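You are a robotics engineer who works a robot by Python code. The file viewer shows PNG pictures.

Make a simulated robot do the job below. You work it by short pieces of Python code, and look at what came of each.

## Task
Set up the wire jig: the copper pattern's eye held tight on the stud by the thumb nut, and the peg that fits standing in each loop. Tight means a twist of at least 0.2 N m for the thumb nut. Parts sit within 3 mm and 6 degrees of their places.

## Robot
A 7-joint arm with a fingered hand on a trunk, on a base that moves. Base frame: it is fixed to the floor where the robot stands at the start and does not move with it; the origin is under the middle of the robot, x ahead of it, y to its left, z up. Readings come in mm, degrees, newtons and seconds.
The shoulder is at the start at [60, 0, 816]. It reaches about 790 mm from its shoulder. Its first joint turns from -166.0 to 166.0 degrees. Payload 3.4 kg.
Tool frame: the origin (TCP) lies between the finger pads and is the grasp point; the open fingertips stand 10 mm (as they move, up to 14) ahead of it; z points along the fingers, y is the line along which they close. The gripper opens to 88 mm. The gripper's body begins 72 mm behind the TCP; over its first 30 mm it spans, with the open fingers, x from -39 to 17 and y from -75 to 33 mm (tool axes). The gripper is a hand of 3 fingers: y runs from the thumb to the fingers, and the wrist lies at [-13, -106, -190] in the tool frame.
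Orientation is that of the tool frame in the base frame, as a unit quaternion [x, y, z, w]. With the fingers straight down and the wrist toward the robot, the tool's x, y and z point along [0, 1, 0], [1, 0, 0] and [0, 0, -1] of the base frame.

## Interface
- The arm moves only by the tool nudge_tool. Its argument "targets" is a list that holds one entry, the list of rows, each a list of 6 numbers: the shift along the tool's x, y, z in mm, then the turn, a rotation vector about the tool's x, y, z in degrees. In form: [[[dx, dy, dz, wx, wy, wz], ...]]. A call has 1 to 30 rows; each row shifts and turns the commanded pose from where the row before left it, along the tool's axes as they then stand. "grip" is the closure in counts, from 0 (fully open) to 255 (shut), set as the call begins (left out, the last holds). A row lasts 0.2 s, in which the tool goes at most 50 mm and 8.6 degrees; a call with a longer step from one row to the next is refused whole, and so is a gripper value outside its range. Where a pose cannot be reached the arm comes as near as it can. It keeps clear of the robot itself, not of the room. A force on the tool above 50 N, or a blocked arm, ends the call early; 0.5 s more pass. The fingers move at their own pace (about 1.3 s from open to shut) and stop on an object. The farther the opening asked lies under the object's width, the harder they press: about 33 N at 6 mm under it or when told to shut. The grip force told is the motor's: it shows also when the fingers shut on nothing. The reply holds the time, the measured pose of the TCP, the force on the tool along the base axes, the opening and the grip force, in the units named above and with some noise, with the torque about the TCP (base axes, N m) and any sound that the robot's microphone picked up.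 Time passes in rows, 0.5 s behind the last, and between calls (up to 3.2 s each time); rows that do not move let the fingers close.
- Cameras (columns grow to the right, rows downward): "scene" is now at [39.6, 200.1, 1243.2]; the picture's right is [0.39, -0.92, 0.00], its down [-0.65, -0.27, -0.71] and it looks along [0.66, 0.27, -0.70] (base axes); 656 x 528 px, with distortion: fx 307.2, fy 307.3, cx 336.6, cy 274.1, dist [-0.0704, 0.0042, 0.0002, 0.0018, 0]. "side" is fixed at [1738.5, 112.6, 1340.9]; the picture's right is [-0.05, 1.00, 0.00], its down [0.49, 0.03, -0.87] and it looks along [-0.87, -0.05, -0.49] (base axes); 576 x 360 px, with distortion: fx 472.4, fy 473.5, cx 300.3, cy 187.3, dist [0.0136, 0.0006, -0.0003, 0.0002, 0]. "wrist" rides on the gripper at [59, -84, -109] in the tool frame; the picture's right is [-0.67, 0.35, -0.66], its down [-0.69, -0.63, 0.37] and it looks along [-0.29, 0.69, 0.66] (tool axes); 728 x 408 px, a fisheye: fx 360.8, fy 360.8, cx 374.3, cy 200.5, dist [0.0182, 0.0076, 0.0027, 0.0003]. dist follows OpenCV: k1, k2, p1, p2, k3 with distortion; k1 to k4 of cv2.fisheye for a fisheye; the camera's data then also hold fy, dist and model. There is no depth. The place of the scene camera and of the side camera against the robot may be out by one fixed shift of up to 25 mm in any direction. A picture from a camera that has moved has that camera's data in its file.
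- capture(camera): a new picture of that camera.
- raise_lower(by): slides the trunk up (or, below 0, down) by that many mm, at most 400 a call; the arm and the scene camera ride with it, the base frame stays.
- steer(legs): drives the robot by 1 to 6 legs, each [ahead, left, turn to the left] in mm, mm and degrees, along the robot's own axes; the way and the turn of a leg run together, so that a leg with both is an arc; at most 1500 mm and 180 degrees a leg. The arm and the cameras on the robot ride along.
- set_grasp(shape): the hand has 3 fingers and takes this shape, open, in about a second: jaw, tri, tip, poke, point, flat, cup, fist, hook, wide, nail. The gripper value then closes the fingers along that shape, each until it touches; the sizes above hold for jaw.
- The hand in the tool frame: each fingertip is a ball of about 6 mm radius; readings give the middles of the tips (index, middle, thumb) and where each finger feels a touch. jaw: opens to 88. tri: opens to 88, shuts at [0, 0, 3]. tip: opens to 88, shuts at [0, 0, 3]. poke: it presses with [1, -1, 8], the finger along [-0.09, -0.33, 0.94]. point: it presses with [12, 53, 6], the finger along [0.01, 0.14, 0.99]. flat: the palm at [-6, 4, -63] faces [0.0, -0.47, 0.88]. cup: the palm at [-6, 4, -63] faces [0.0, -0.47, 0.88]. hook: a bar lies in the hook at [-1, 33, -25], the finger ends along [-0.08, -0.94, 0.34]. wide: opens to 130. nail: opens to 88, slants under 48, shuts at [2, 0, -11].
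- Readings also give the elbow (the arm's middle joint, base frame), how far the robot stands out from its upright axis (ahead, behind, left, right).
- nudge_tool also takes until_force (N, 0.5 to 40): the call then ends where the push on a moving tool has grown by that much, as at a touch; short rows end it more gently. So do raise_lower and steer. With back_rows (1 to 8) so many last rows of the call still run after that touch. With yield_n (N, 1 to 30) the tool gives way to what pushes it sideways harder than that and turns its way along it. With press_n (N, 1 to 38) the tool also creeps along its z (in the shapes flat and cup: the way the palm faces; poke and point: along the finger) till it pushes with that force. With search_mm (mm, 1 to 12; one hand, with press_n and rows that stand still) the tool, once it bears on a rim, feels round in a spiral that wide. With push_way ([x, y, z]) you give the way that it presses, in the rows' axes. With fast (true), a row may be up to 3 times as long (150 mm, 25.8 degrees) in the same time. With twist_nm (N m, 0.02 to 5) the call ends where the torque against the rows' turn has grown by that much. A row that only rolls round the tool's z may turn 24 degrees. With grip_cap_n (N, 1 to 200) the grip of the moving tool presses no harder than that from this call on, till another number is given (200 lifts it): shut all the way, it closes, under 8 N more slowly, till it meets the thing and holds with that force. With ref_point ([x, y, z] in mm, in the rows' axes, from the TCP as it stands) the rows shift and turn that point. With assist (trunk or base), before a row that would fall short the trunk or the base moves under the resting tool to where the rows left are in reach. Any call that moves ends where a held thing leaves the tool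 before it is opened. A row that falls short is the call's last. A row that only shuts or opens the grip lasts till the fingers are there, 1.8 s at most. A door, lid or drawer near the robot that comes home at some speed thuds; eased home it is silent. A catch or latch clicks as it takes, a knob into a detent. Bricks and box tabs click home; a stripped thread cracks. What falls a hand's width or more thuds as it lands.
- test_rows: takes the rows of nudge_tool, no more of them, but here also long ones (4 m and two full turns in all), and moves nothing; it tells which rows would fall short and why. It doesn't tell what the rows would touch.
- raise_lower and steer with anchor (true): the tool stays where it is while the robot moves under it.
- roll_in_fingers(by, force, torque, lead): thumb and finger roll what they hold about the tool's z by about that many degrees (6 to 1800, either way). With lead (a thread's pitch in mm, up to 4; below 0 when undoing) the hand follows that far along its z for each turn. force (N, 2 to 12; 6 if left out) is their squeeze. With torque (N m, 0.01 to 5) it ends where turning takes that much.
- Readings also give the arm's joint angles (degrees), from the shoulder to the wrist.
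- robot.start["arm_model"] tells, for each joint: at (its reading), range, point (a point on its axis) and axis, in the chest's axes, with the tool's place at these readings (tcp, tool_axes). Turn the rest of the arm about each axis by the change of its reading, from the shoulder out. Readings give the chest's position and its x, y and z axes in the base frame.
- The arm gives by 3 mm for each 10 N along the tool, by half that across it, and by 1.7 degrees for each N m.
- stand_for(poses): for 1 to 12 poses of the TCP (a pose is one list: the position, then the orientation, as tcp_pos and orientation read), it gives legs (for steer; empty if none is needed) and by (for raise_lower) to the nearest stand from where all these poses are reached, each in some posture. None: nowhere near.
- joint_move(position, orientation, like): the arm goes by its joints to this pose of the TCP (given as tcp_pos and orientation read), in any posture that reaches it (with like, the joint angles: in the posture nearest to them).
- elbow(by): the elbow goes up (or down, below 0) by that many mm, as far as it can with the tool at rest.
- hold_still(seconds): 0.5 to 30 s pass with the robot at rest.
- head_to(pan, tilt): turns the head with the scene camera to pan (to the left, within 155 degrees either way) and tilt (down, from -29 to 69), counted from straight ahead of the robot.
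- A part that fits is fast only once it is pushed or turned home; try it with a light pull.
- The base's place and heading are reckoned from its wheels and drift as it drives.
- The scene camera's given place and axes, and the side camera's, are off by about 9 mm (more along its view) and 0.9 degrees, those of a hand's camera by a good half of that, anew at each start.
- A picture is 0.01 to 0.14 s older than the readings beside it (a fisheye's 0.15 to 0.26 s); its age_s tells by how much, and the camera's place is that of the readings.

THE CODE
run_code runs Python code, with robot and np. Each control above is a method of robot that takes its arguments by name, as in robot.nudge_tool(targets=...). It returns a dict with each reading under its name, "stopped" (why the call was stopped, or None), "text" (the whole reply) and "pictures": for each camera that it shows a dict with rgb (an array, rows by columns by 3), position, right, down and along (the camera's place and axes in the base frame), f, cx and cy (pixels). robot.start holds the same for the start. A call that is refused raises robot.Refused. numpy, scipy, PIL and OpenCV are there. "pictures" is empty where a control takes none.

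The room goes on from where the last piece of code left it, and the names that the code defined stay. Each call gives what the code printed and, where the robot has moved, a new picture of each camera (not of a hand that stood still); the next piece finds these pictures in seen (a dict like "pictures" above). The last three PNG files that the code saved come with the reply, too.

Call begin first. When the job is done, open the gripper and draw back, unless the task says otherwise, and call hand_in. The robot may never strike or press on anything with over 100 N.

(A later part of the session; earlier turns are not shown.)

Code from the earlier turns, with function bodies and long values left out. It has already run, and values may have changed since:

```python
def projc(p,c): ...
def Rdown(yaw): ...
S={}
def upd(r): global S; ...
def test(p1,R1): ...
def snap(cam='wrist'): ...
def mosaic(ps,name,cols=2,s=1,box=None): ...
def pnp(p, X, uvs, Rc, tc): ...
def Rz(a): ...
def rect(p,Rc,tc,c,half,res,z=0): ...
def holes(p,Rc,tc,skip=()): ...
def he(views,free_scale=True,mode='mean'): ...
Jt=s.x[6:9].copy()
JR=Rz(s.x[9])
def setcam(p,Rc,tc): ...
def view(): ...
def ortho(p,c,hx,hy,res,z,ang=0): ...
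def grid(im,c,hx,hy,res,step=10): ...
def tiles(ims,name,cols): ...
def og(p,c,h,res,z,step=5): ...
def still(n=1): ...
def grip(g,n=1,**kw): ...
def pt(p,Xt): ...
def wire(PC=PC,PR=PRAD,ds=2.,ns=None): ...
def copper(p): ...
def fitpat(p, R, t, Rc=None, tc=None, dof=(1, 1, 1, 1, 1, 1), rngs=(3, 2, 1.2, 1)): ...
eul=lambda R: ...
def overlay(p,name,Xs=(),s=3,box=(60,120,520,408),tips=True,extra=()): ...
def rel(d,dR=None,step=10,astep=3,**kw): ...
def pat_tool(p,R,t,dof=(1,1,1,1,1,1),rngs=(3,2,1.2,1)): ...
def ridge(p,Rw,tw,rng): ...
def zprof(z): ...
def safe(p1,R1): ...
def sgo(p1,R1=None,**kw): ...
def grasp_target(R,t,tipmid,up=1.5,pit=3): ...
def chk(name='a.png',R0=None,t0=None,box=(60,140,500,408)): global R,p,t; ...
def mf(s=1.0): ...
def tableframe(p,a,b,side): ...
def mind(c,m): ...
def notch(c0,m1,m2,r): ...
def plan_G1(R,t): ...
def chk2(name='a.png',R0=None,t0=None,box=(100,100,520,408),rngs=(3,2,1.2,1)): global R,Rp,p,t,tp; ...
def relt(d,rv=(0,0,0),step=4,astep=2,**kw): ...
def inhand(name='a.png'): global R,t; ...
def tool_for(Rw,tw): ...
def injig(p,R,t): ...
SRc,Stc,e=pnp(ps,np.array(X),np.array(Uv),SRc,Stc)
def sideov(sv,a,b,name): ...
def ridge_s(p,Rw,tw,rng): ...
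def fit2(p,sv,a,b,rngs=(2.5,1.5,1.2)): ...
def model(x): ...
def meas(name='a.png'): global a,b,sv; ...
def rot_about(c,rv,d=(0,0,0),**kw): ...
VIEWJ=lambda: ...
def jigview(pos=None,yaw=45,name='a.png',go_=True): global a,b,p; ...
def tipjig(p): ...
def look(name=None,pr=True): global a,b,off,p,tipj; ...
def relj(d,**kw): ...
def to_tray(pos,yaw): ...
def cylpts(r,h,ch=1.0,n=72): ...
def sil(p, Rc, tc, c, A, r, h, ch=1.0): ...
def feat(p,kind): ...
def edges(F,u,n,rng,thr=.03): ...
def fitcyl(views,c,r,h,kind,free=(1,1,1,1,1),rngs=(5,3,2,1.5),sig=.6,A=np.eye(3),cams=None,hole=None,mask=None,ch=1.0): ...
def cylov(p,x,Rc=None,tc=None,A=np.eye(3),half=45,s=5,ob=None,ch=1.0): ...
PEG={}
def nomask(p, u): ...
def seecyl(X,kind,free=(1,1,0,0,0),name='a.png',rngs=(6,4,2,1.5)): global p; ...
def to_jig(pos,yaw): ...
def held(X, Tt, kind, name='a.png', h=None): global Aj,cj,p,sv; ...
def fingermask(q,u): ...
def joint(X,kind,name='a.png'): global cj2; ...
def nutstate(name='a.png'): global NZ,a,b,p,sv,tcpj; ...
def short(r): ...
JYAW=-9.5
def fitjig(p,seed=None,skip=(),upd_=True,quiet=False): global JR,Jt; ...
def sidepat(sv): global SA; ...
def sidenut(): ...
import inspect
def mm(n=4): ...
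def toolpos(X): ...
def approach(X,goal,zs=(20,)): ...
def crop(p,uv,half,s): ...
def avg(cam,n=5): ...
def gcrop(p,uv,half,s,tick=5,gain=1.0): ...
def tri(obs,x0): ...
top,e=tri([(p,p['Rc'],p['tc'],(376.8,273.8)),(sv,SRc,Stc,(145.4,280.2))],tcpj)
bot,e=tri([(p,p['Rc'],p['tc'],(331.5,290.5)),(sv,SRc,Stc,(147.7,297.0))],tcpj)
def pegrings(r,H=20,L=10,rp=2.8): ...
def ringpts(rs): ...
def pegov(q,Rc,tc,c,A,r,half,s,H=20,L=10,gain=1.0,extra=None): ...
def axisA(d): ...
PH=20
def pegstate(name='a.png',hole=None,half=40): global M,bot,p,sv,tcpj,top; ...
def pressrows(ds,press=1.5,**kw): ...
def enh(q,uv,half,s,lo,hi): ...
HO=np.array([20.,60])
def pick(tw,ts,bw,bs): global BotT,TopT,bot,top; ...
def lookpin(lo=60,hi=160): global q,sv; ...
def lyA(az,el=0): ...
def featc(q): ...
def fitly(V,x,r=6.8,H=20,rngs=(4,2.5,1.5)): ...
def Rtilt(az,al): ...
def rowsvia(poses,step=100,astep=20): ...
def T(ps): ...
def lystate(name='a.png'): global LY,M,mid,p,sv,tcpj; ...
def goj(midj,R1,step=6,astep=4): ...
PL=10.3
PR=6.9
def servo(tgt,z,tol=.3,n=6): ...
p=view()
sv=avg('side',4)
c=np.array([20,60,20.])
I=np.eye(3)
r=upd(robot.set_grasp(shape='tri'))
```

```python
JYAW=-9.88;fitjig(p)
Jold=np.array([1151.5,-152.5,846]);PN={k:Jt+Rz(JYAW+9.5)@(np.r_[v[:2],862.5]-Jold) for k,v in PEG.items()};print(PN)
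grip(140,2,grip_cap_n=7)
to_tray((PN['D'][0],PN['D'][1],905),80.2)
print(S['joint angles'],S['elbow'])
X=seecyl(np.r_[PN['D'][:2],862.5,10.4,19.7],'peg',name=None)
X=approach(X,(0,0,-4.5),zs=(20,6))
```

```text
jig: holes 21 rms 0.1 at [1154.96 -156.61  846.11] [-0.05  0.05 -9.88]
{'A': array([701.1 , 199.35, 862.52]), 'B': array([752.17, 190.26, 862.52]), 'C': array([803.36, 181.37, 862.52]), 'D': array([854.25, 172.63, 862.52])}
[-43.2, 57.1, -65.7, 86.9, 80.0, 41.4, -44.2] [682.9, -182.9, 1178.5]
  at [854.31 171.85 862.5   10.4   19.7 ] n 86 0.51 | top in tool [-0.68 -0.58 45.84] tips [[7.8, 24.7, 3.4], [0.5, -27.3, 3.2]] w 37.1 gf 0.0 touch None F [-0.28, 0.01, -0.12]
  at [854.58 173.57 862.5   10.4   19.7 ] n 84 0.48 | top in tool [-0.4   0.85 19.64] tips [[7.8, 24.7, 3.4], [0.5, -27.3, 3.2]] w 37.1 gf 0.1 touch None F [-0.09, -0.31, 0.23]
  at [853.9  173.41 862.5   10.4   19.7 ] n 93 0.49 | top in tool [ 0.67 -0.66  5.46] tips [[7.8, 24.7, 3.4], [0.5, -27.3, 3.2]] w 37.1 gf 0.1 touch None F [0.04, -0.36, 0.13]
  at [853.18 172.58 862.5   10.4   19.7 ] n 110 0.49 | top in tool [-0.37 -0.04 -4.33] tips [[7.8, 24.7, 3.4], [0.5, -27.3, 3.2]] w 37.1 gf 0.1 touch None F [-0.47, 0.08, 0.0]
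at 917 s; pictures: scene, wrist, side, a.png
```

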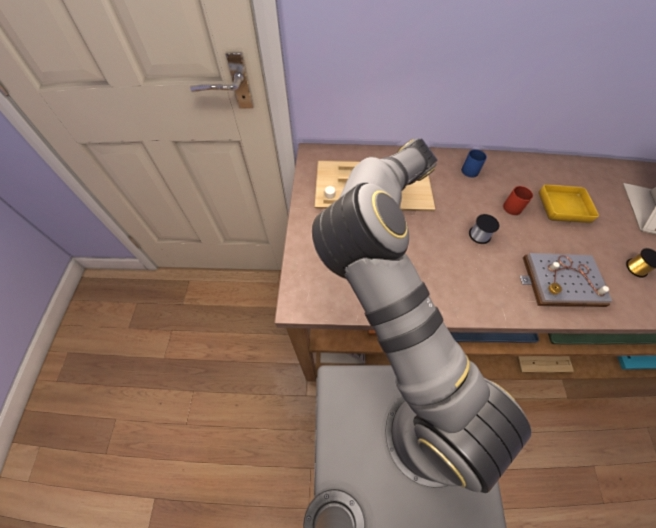

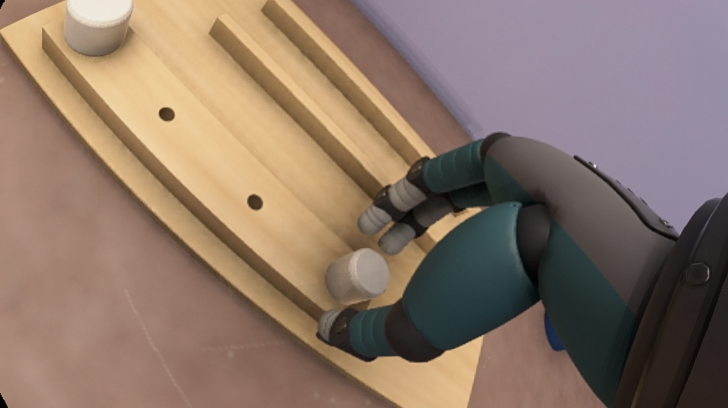

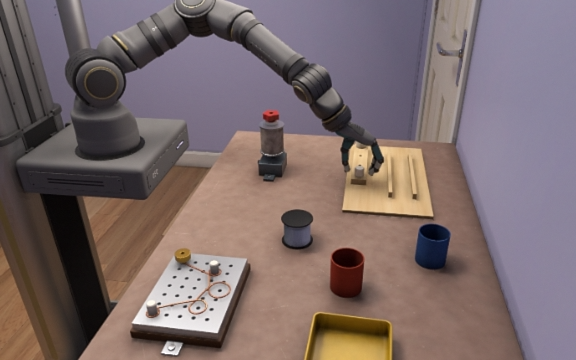

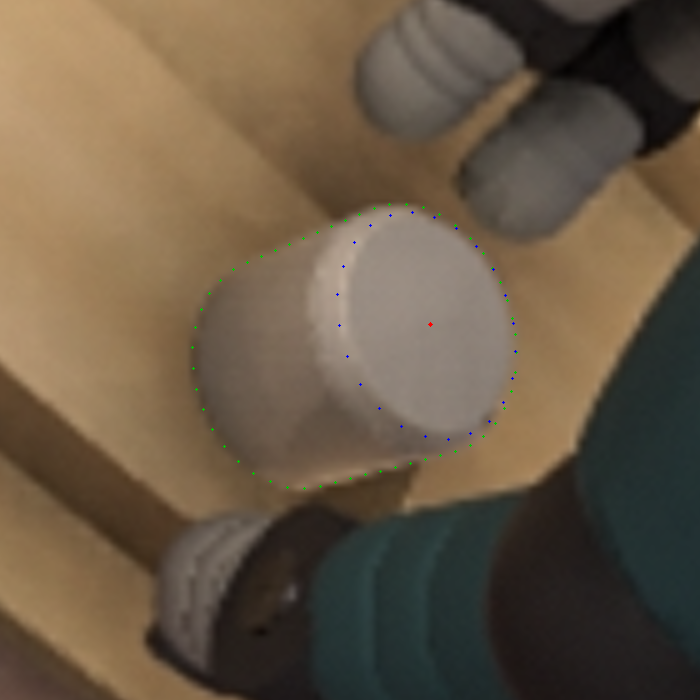

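```python
grip(255,3,grip_cap_n=7);short(S);print(S['fingertips']);grip(255,3,grip_cap_n=12);short(S);print(S['fingertips'])
p=view();im1=crop(p,(350,280),70,5)
for dz in (4,8,18):
    r=rel((0,0,dz),step=2,until_force=5);print(dz,mf(.5),S['grip_width'],S['gripper_force'],S.get('touch'))
    if r['stopped']:break
p=view();sv=snap('side')
tiles([im1,crop(p,(350,280),70,5)],'a.png',2)
```

```text
['force: [0.8, 0.5, -0.1]', 'mean force: [0.02, 0.2, -0.24]', 'moment: [0.0, -0.01, 0.0]', 'grip_width: 14.8', 'gripper_force: 6.7', 'touch: [[5.3, 7.2, 3.6], [-4.8, 8.6, 3.0], [-0.3, -11.5, 2.3]]']
[[8.3, 10.8, 2.3], [-7.0, 12.7, 2.2], [0.1, -15.2, 2.4]]
['force: [0.1, 0.6, 0.4]', 'mean force: [-0.48, 0.07, -0.09]', 'moment: [-0.02, 0.01, 0.01]', 'grip_width: 14.2', 'gripper_force: 12.2', 'touch: [[5.3, 6.8, 2.6], [-6.2, 8.7, 2.8], [0.0, -10.6, 1.6]]']
[[7.2, 10.1, 2.4], [-8.3, 12.4, 3.2], [0.3, -14.2, 1.9]]
4 [-0.43 -0.57  0.58] 14.4 12.1 [[4.7, 7.0, 3.7], [-5.7, 9.1, 2.6], [-0.2, -10.0, 2.0]]
8 [0.03 0.36 0.22] 14.4 11.4 [[5.3, 6.1, 3.3], [-5.3, 9.1, 2.8], [-0.8, -10.9, 2.0]]
18 [ 0.14  0.33 -0.06] 13.4 12.2 [[5.1, 7.1, 3.1], [-5.5, 9.5, 3.3], [-1.6, -10.6, 2.5]]
at 925 s; pictures: scene, wrist, side, a.png
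```

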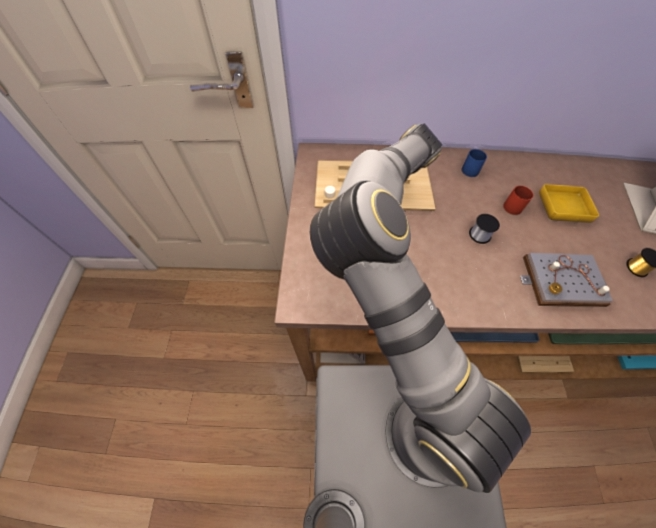

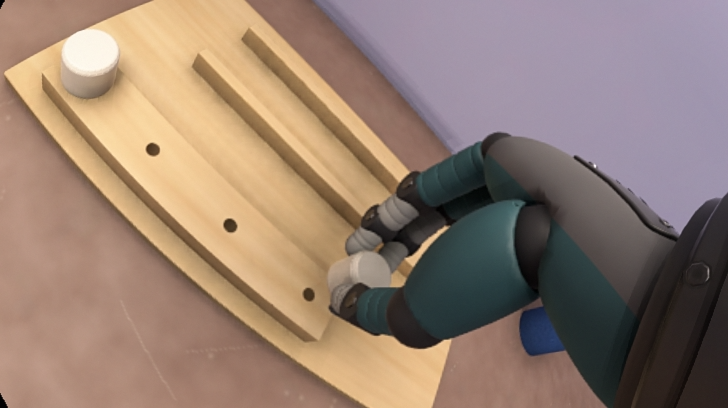

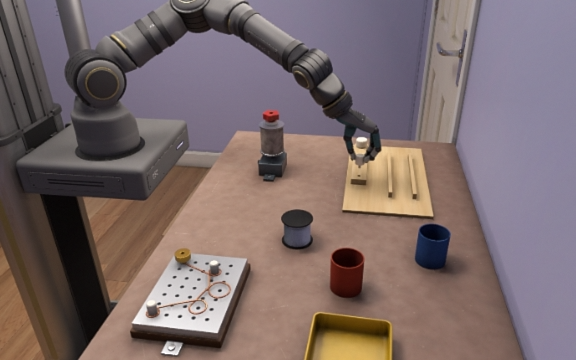

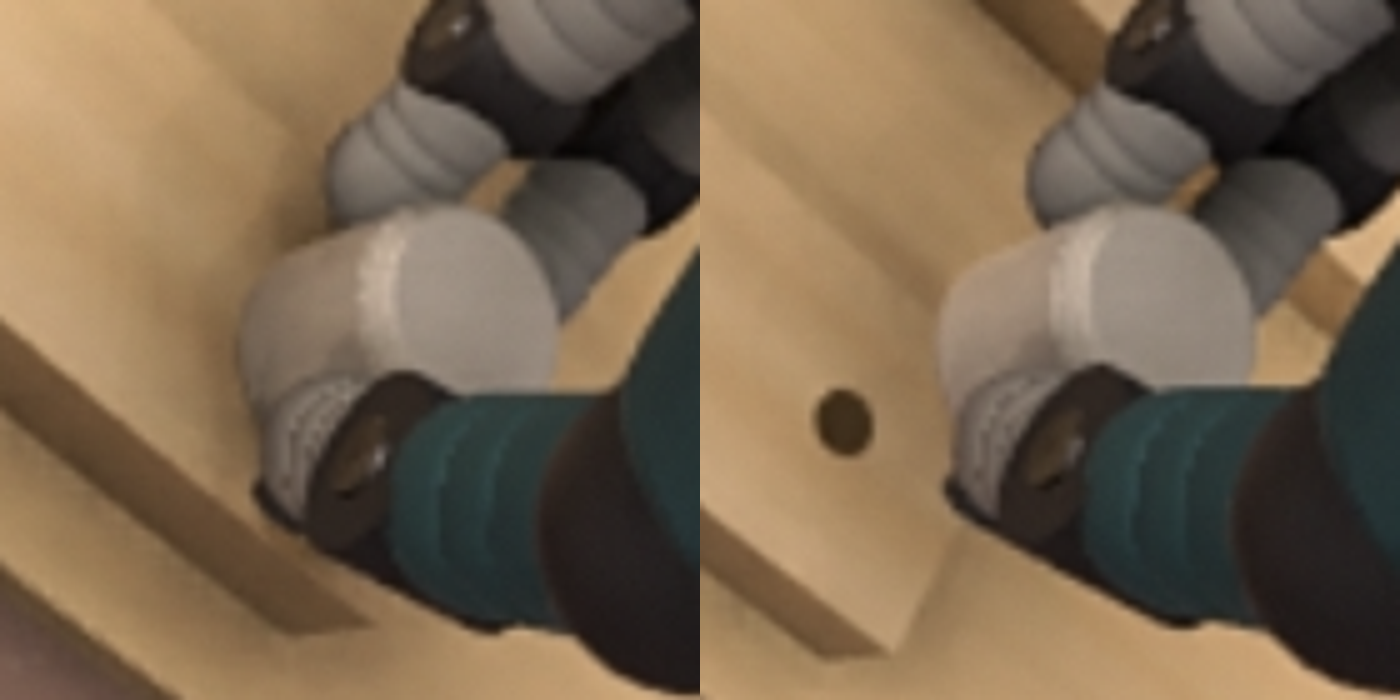

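```python
HO=np.array([100.,60]);PR=10.4;PH=20;PL=10.3
to_jig([99,60.5,48],88)
print(S['joint angles'],S['elbow'])
TopT=np.array([-1.2,-.4,-4.4]);BotT=np.array([-1.2,-.4,26.1])
pegstate(hole=HO,half=50)
sv=avg('side',8);q=avg('wrist',8)
tiles([gcrop(q,(358,278),40,10),gcrop(sv,projc(sv,((top+bot)/2-Stc)@SRc)[0],20,20,gain=1.1)],'b.png',2)
```

```text
[29.3, 59.6, -55.9, 73.4, 88.0, 71.1, -96.0] [952.8, -219.3, 1162.4]
  tcp [99.17 61.43 49.31] top [100.36  61.    53.71] pin end [100.37  61.02  23.21] holes 18 F [-0.27, 0.14, 0.05] w 12.1 gf 12.0 [[5.1, 6.5, 3.9], [-6.1, 10.3, 2.6], [-0.4, -10.6, 3.1]]
at 936 s; pictures: scene, wrist, side, a.png, b.png
```

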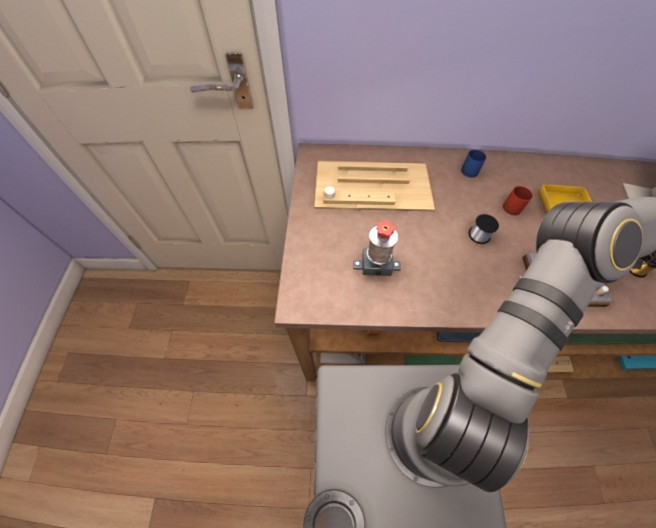

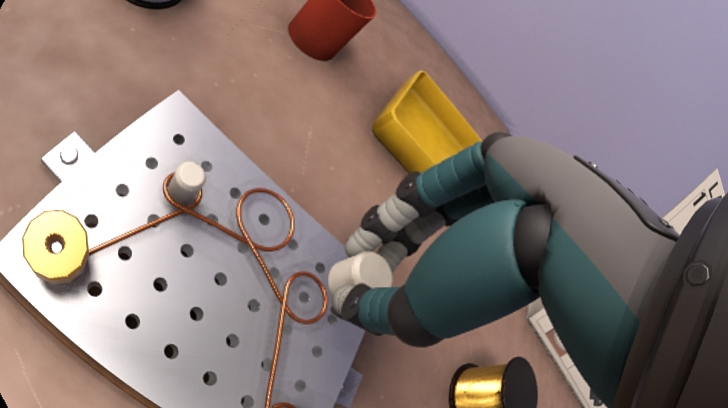

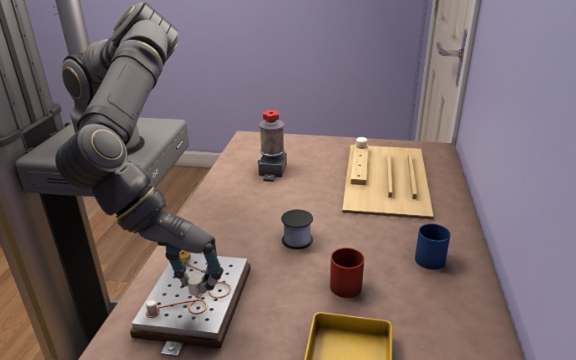

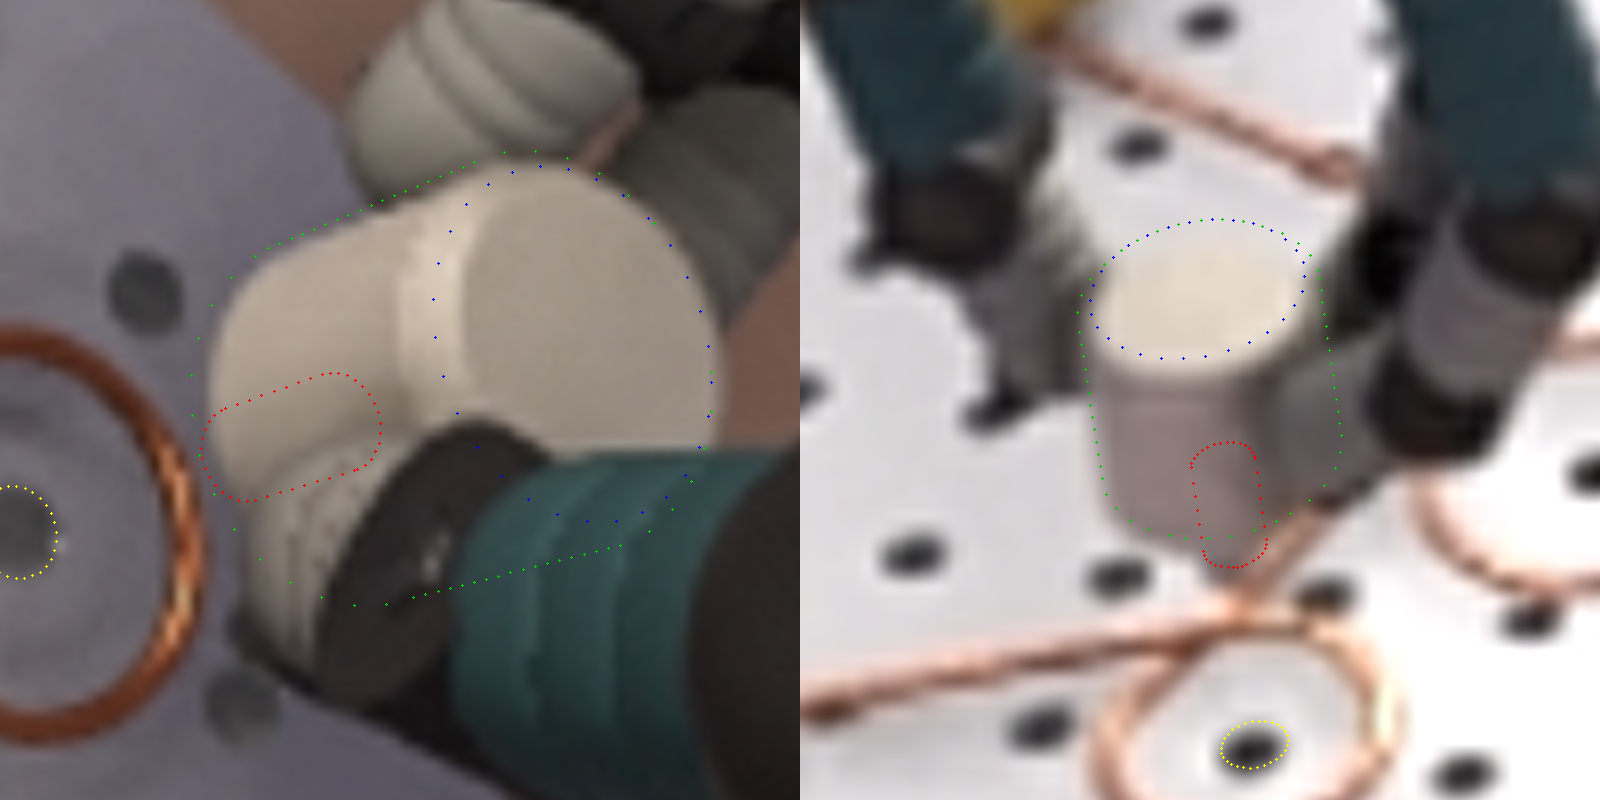

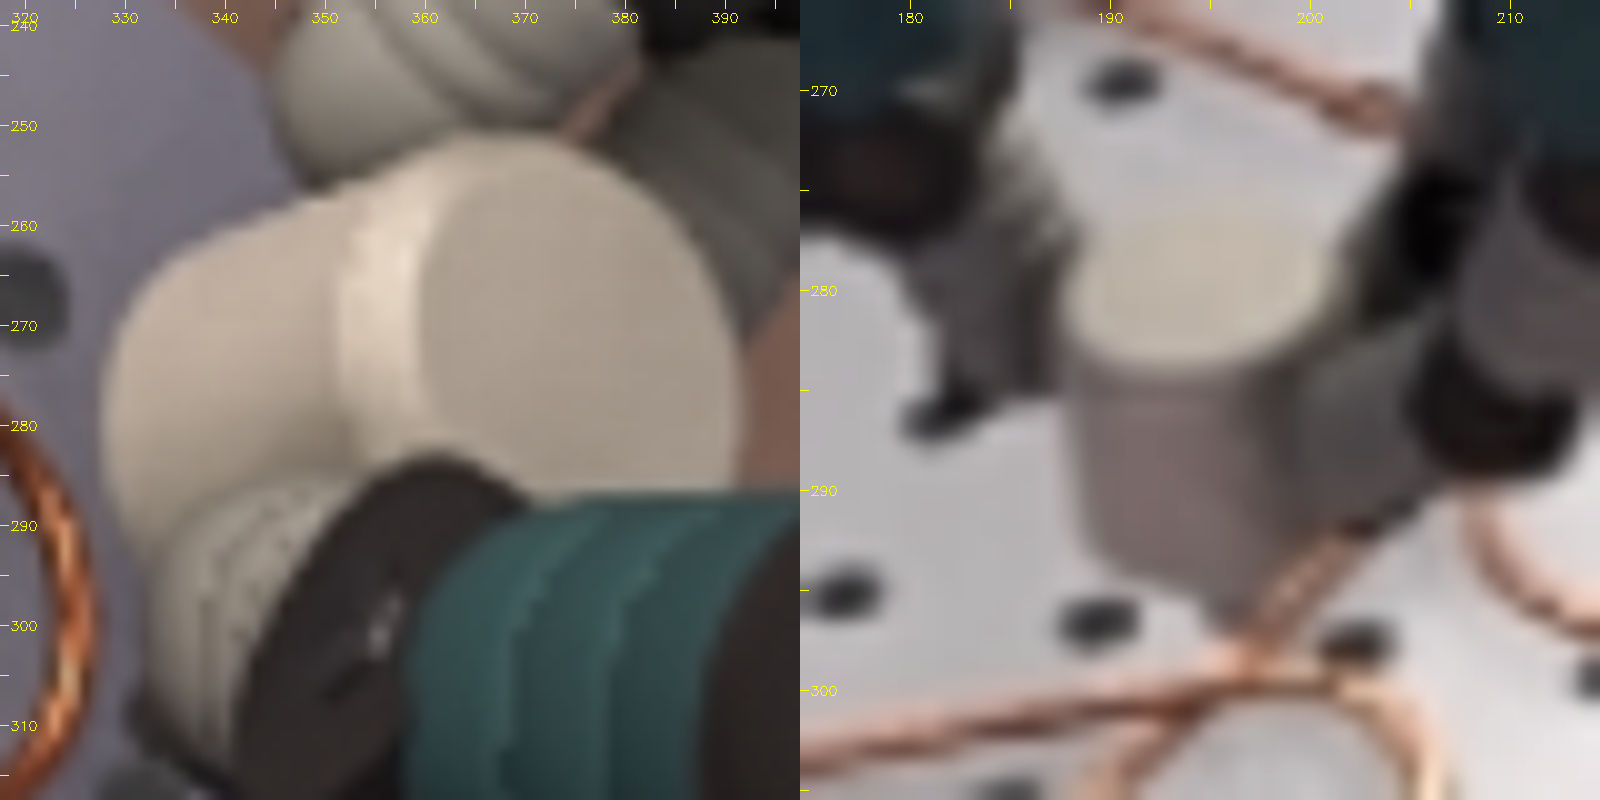

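```python
def adj(dtw,dts,dbw,dbs):
    f=lambda X,q_,Rc,tc:projc(q_,(X-tc)@Rc)[0]
    pick(f(top,p,p['Rc'],p['tc'])+dtw,f(top,sv,SRc,Stc)+dts,f(bot,p,p['Rc'],p['tc'])+dbw,f(bot,sv,SRc,Stc)+dbs)
def pegrings(r,H=20,L=10,rp=2.75):
    return [(r-1.9,0),(r,-1.9),(r,-3),(r-.3,-3.2),(r-.3,-H+.8),(r-1.1,-H)],[(rp,-H),(rp,-H-L+1.2),(rp-1.2,-H-L)]
src=inspect.getsource(pegov).replace('r-1.2,0','r-1.9,0');exec(src)
adj((2,.8),(-.2,.7),(1.8,.7),(-.1,.7))
relj(np.r_[HO,9]-bot,step=4);pegstate(None)
relj(np.r_[HO,3]-bot,step=2);lookpin(50,160)
```

```text
top [101.44  61.4   53.61] [-0.    0.07  0.22 -0.11] in tool [-2.27  0.03 -4.3 ]
bot [101.45  61.42  23.03] [-0.    0.05  0.13 -0.06] in tool [-2.27  0.04 26.28] [  0.     0.02 -30.58]
  tcp [98.27 61.19 34.22] top [100.54  61.16  38.52] pin end [100.53  61.19   7.94] holes 16 F [0.12, 0.16, -0.37] w 12.1 gf 11.8 [[4.8, 6.9, 3.3], [-5.8, 9.9, 3.2], [-0.5, -10.1, 3.4]]
  tcp [97.74 59.52 29.56] top [100.02  59.48  33.86] pin end [99.98 59.55  3.28] holes 15 F [-0.04, 0.2, -0.4] w 12.1 gf 12.0 [[4.1, 6.2, 3.1], [-5.5, 10.1, 4.2], [-0.4, -10.4, 3.2]]
hole px [328.79 289.  ] [197.92 307.03] pin px [[332.33 288.44]] [[197.39 305.3 ]] top px [[375.72 274.22]] [[194.99 289.15]]
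at 940 s; pictures: scene, wrist, side, a.png, b.png
```

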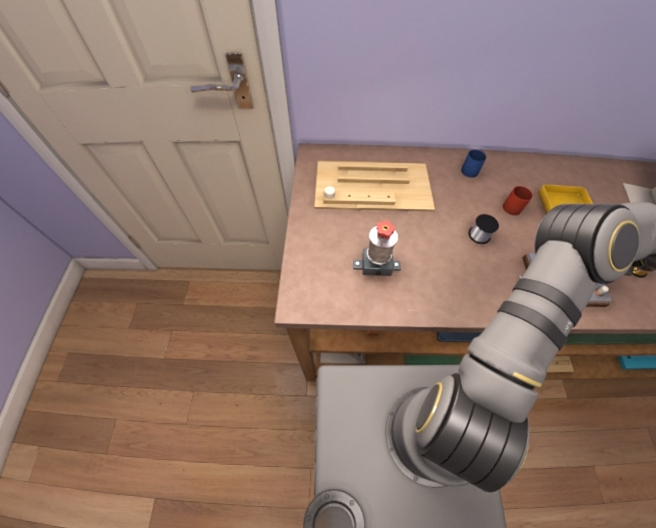

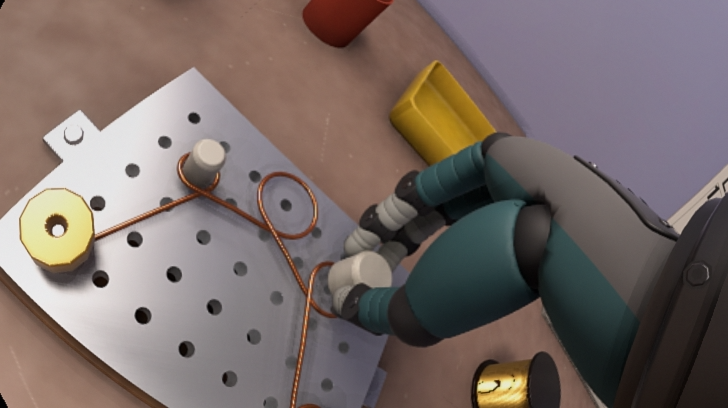

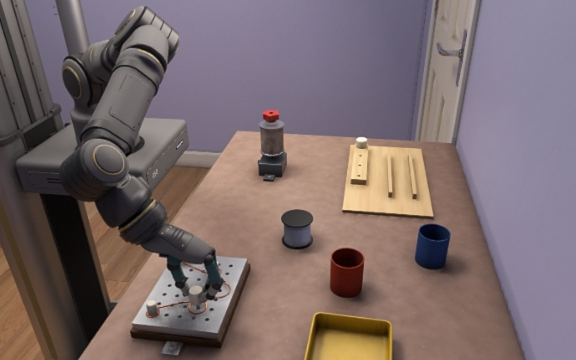

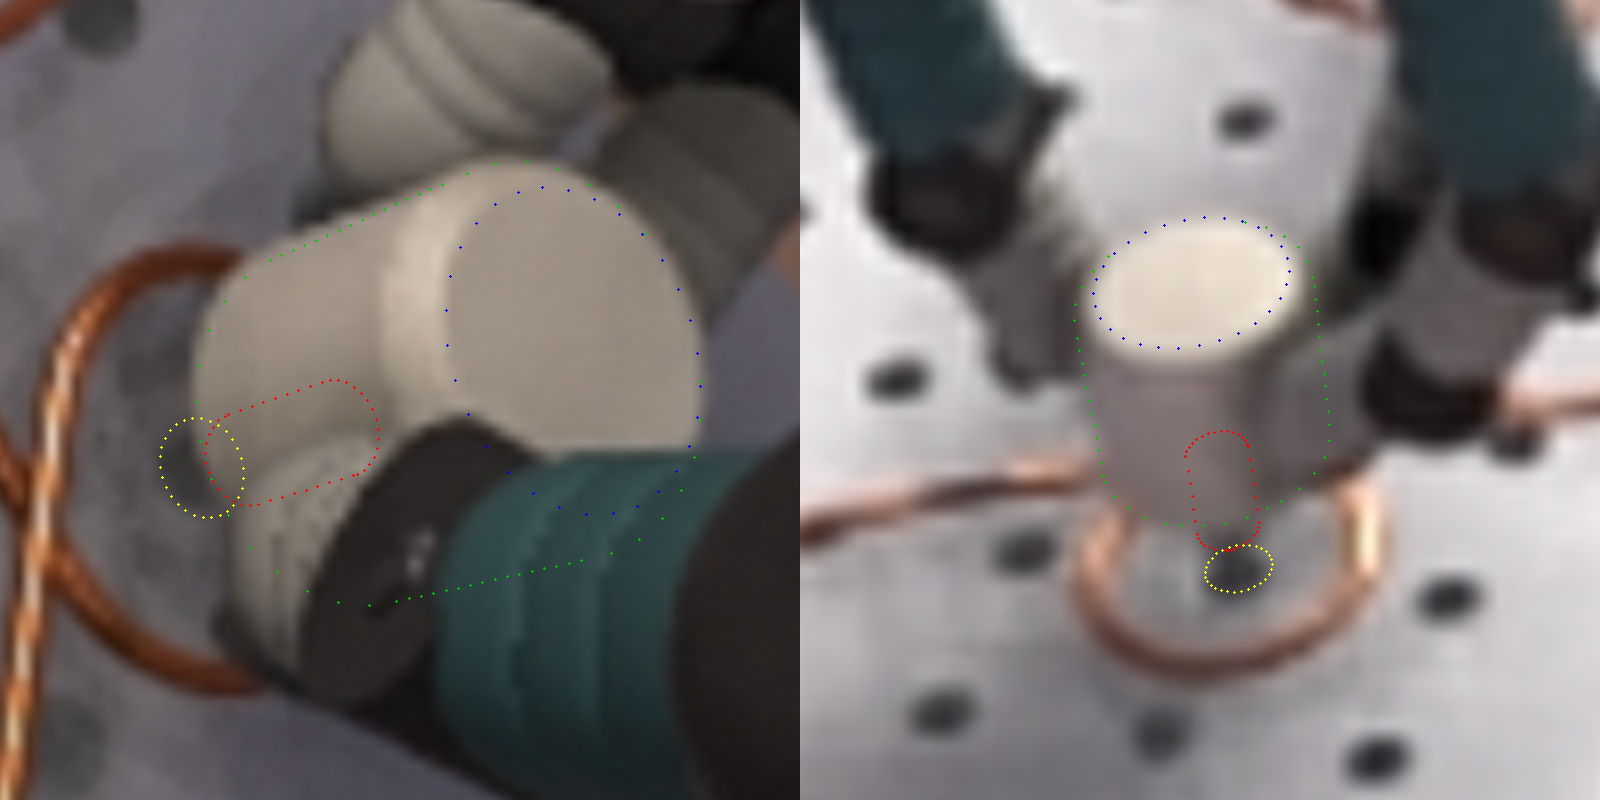

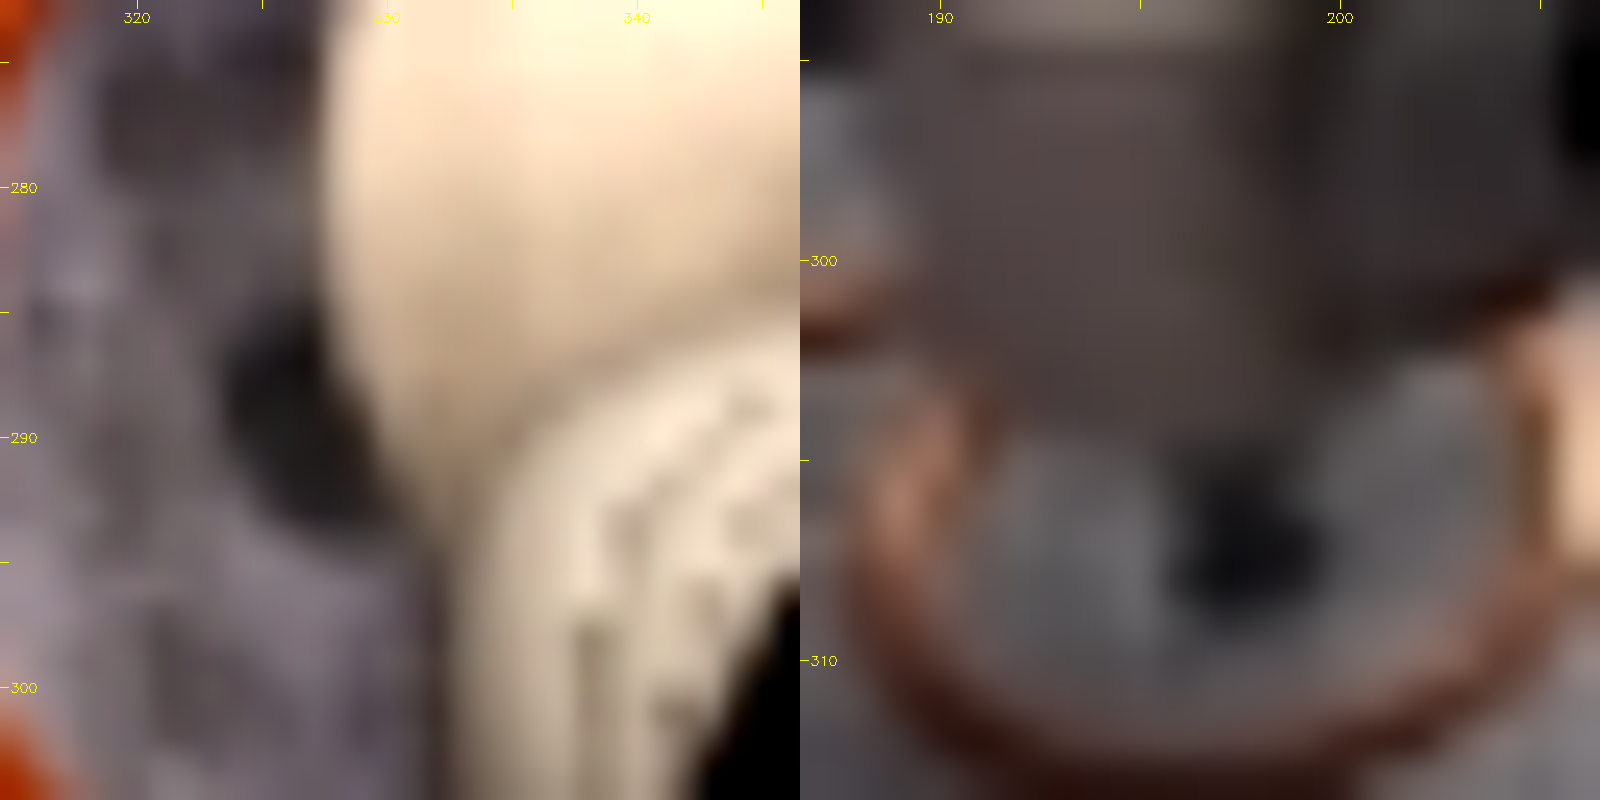

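```python
r=relj([0,.25,-6.5],step=.7,until_force=2);lookpin(50,160)
```

```text
tcp [97.02 59.7  23.61] top [99.3  59.66 27.91] pin end [99.27 59.7  -2.67] holes 15 F [1.13, 0.17, -0.32] w 13.6 gf 11.8 [[6.3, 6.8, 2.9], [-6.4, 10.3, 3.0], [0.2, -9.9, 1.9]]
hole px [337.04 287.78] [197.92 307.03] pin px [[332.33 288.44]] [[198.09 308.03]] top px [[375.72 274.22]] [[195.75 292.02]]
at 942 s; pictures: scene, wrist, side, a.png, b.png
```

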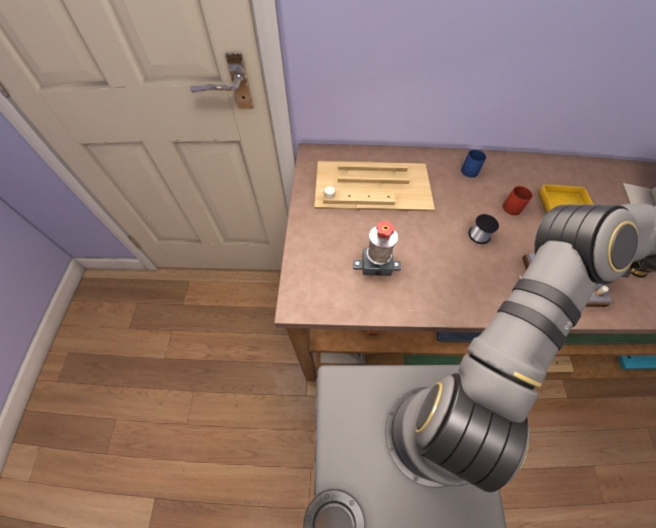

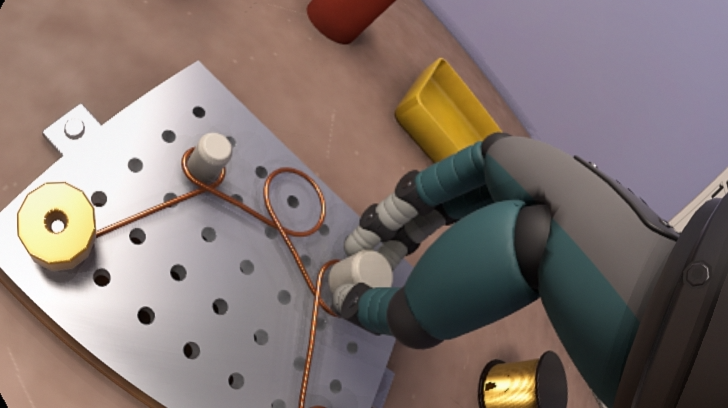

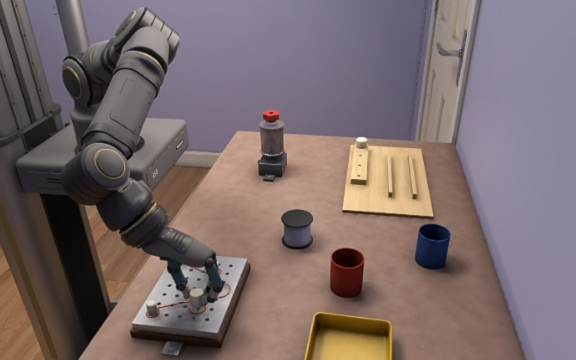

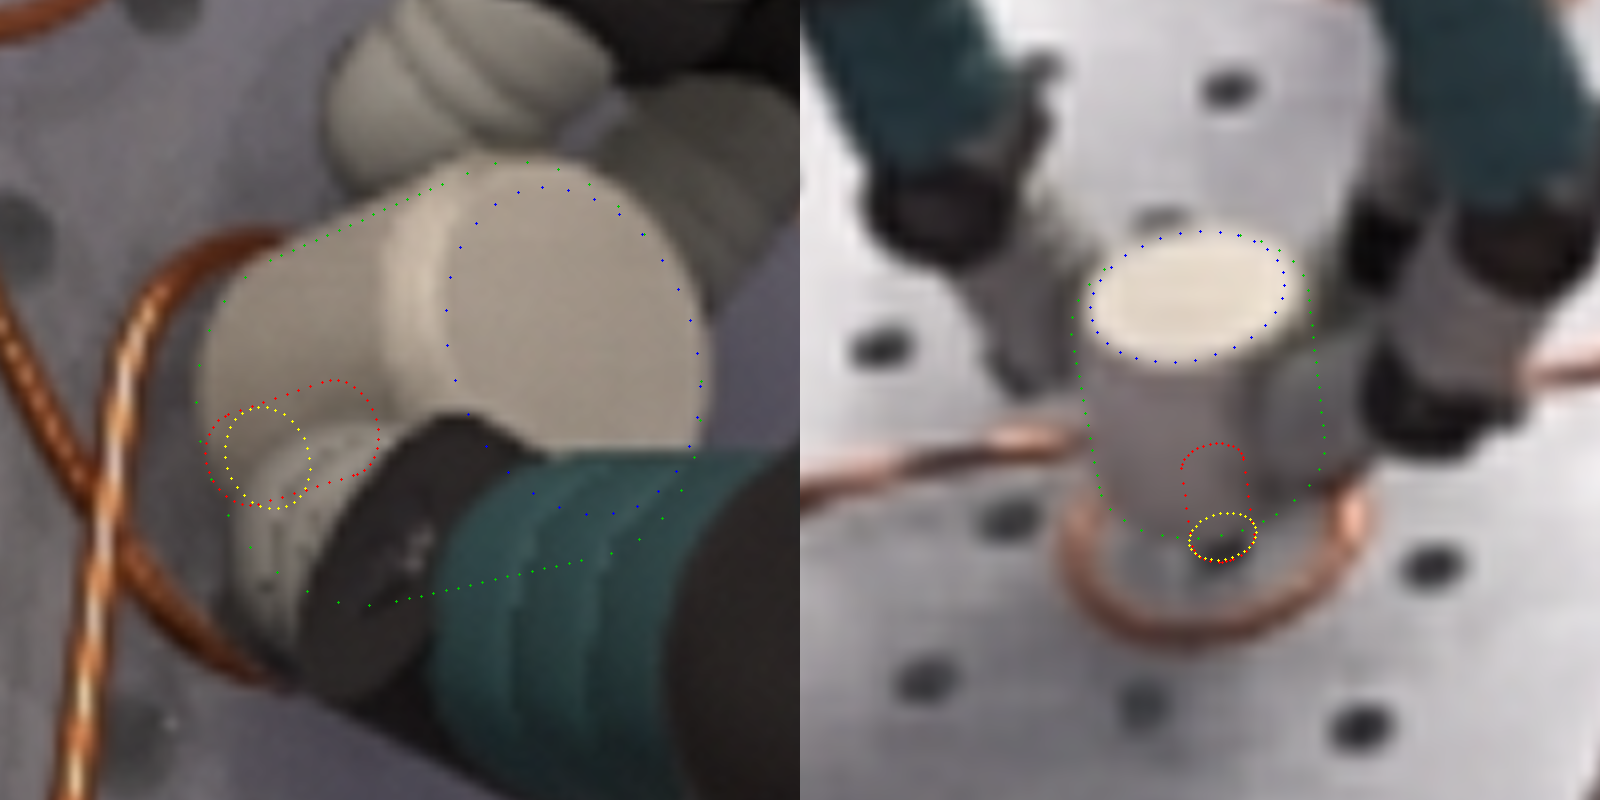

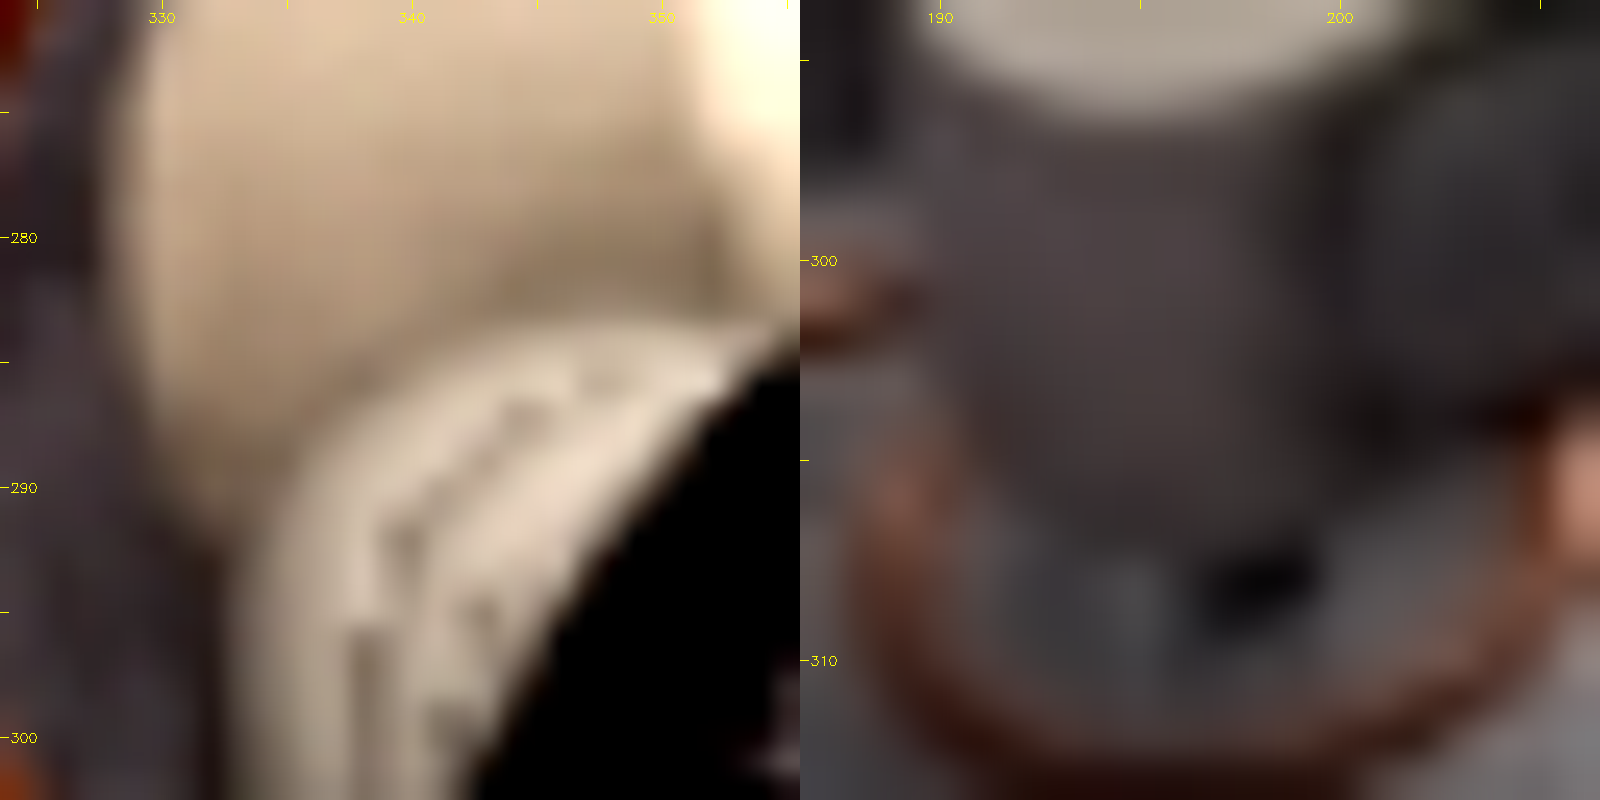

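```python
r=relj([.5,0,-4],step=.7,until_force=3);pegstate(None)
if not r['stopped']:r=relj([0,0,-6],step=.6,until_force=3)
pegstate(hole=HO,half=50)
```

```text
tcp [98.4  59.73 19.81] top [100.68  59.69  24.11] pin end [100.62  59.73  -6.47] holes 15 F [0.08, 0.2, -0.49] w 13.6 gf 12.3 [[6.4, 6.9, 3.4], [-5.9, 9.4, 2.0], [-1.0, -10.4, 1.8]]
STOPPED stopped in row 10: the force on the tool changed by as much as was asked; the commanded pose now lies on the row's line, as far along as the tool got
  tcp [98.2  59.93 15.24] top [100.48  59.89  19.54] pin end [100.44  59.94 -11.04] holes 15 F [-0.35, 0.29, 0.88] w 13.5 gf 12.1 [[6.1, 6.6, 3.2], [-6.3, 8.4, 3.0], [0.2, -9.8, 2.0]]
at 948 s; pictures: scene, wrist, side, a.png
```

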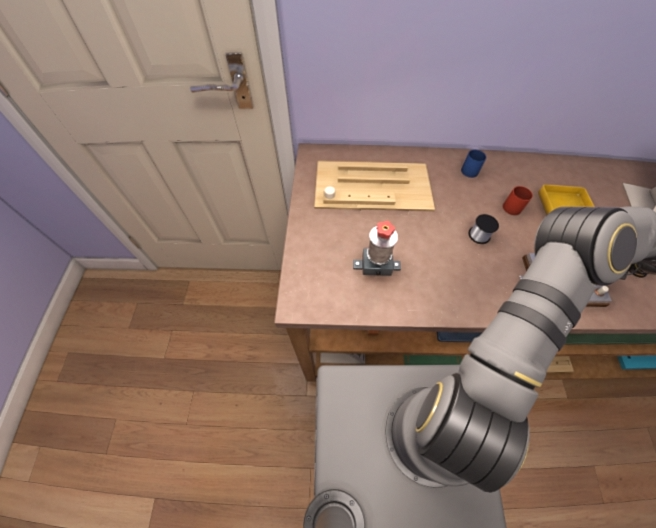

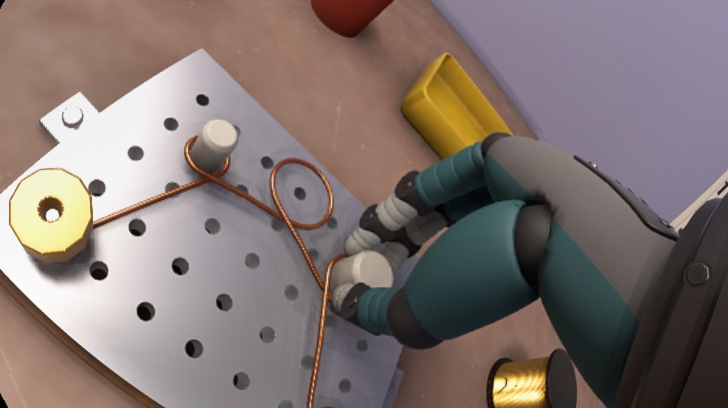

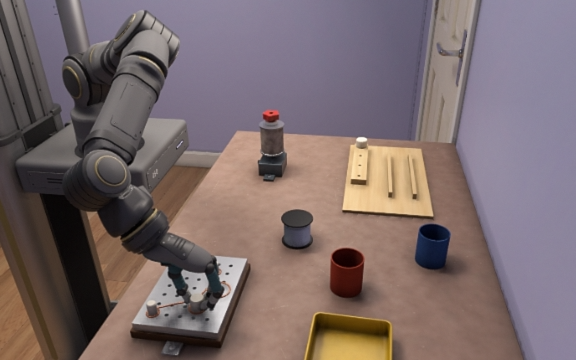

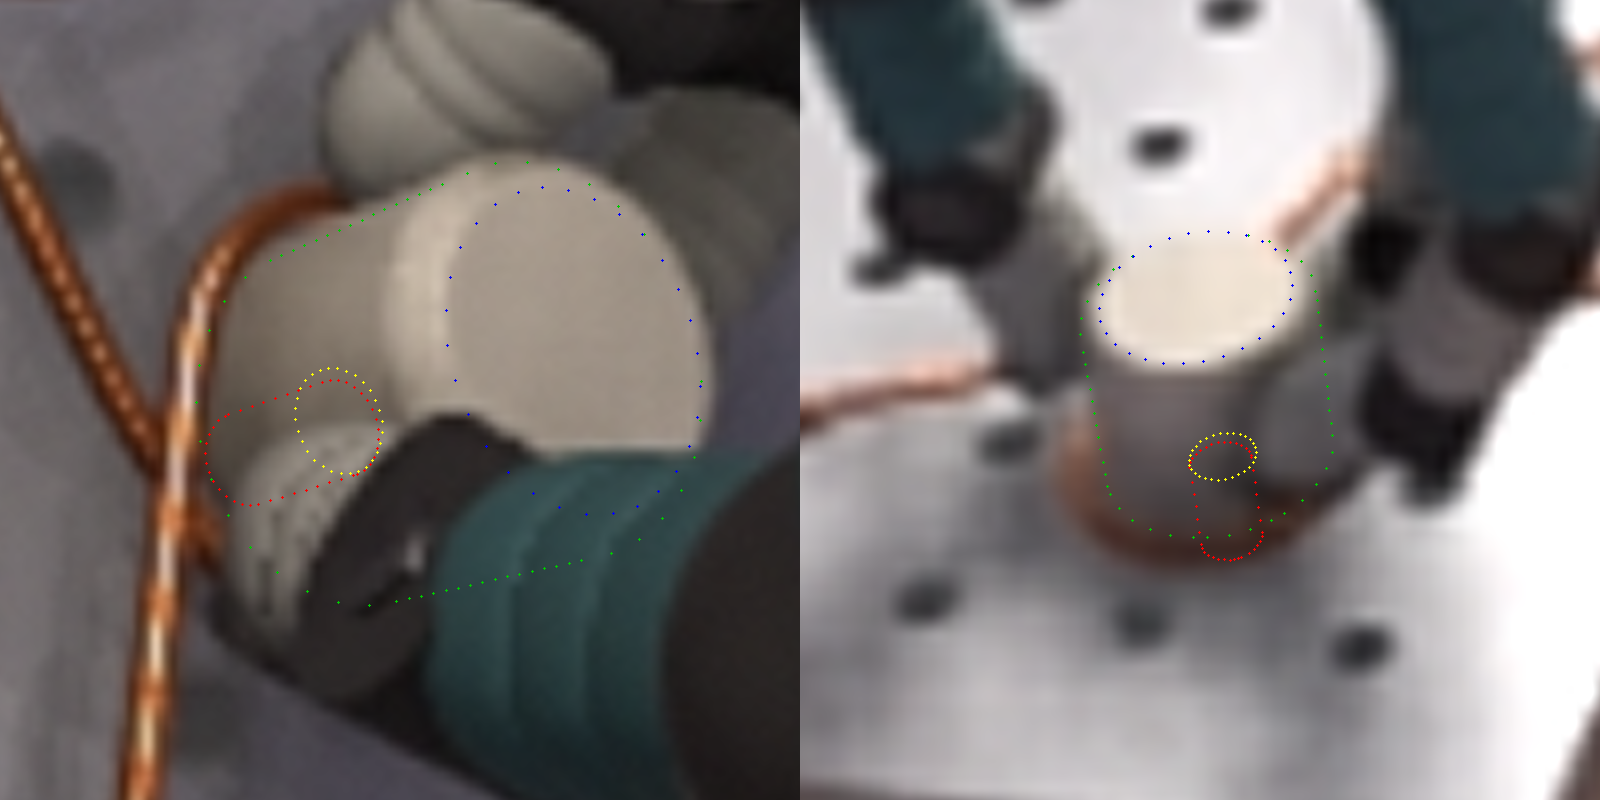

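```python
grip(155,4);print(mf(.5),S['grip_width'])
relj([0,0,16],step=3);relj([8,-12,30],step=8)
p=view();fitjig(p);sv=avg('side',4)
c=np.array([100,60,20.])
tiles([pegov(p,p['Rc'],p['tc'],c,I,PR,40,10,PH,PL,1.1),pegov(sv,SRc,Stc,c,I,PR,20,20,PH,PL,1.0)],'b.png',2)
grip(118,2,grip_cap_n=7)
to_tray((PN['A'][0],PN['A'][1],905),80.2)
print(S['joint angles'],S['elbow'])
X=seecyl(np.r_[PN['A'][:2],862.5,13.9,19.7],'peg')
```

```text
[0.53 0.1  0.22] 34.5
  jig: holes 16 rms 0.07 at [1154.11 -157.16  846.32] [ -0.1   -0.08 -10.  ]
[-58.0, 65.7, -69.9, 76.6, 69.9, 41.4, -14.5] [622.3, -205.2, 1143.2]
  at [699.77 198.56 862.5   13.9   19.7 ] n 86 0.55 | top in tool [ 1.58 -1.95 43.26] tips [[7.6, 28.8, 4.0], [0.0, -29.8, 3.1]] w 46.3 gf 0.1 touch None F [-0.12, -0.32, 0.09]
at 965 s; pictures: scene, wrist, side, b.png, a.png
```

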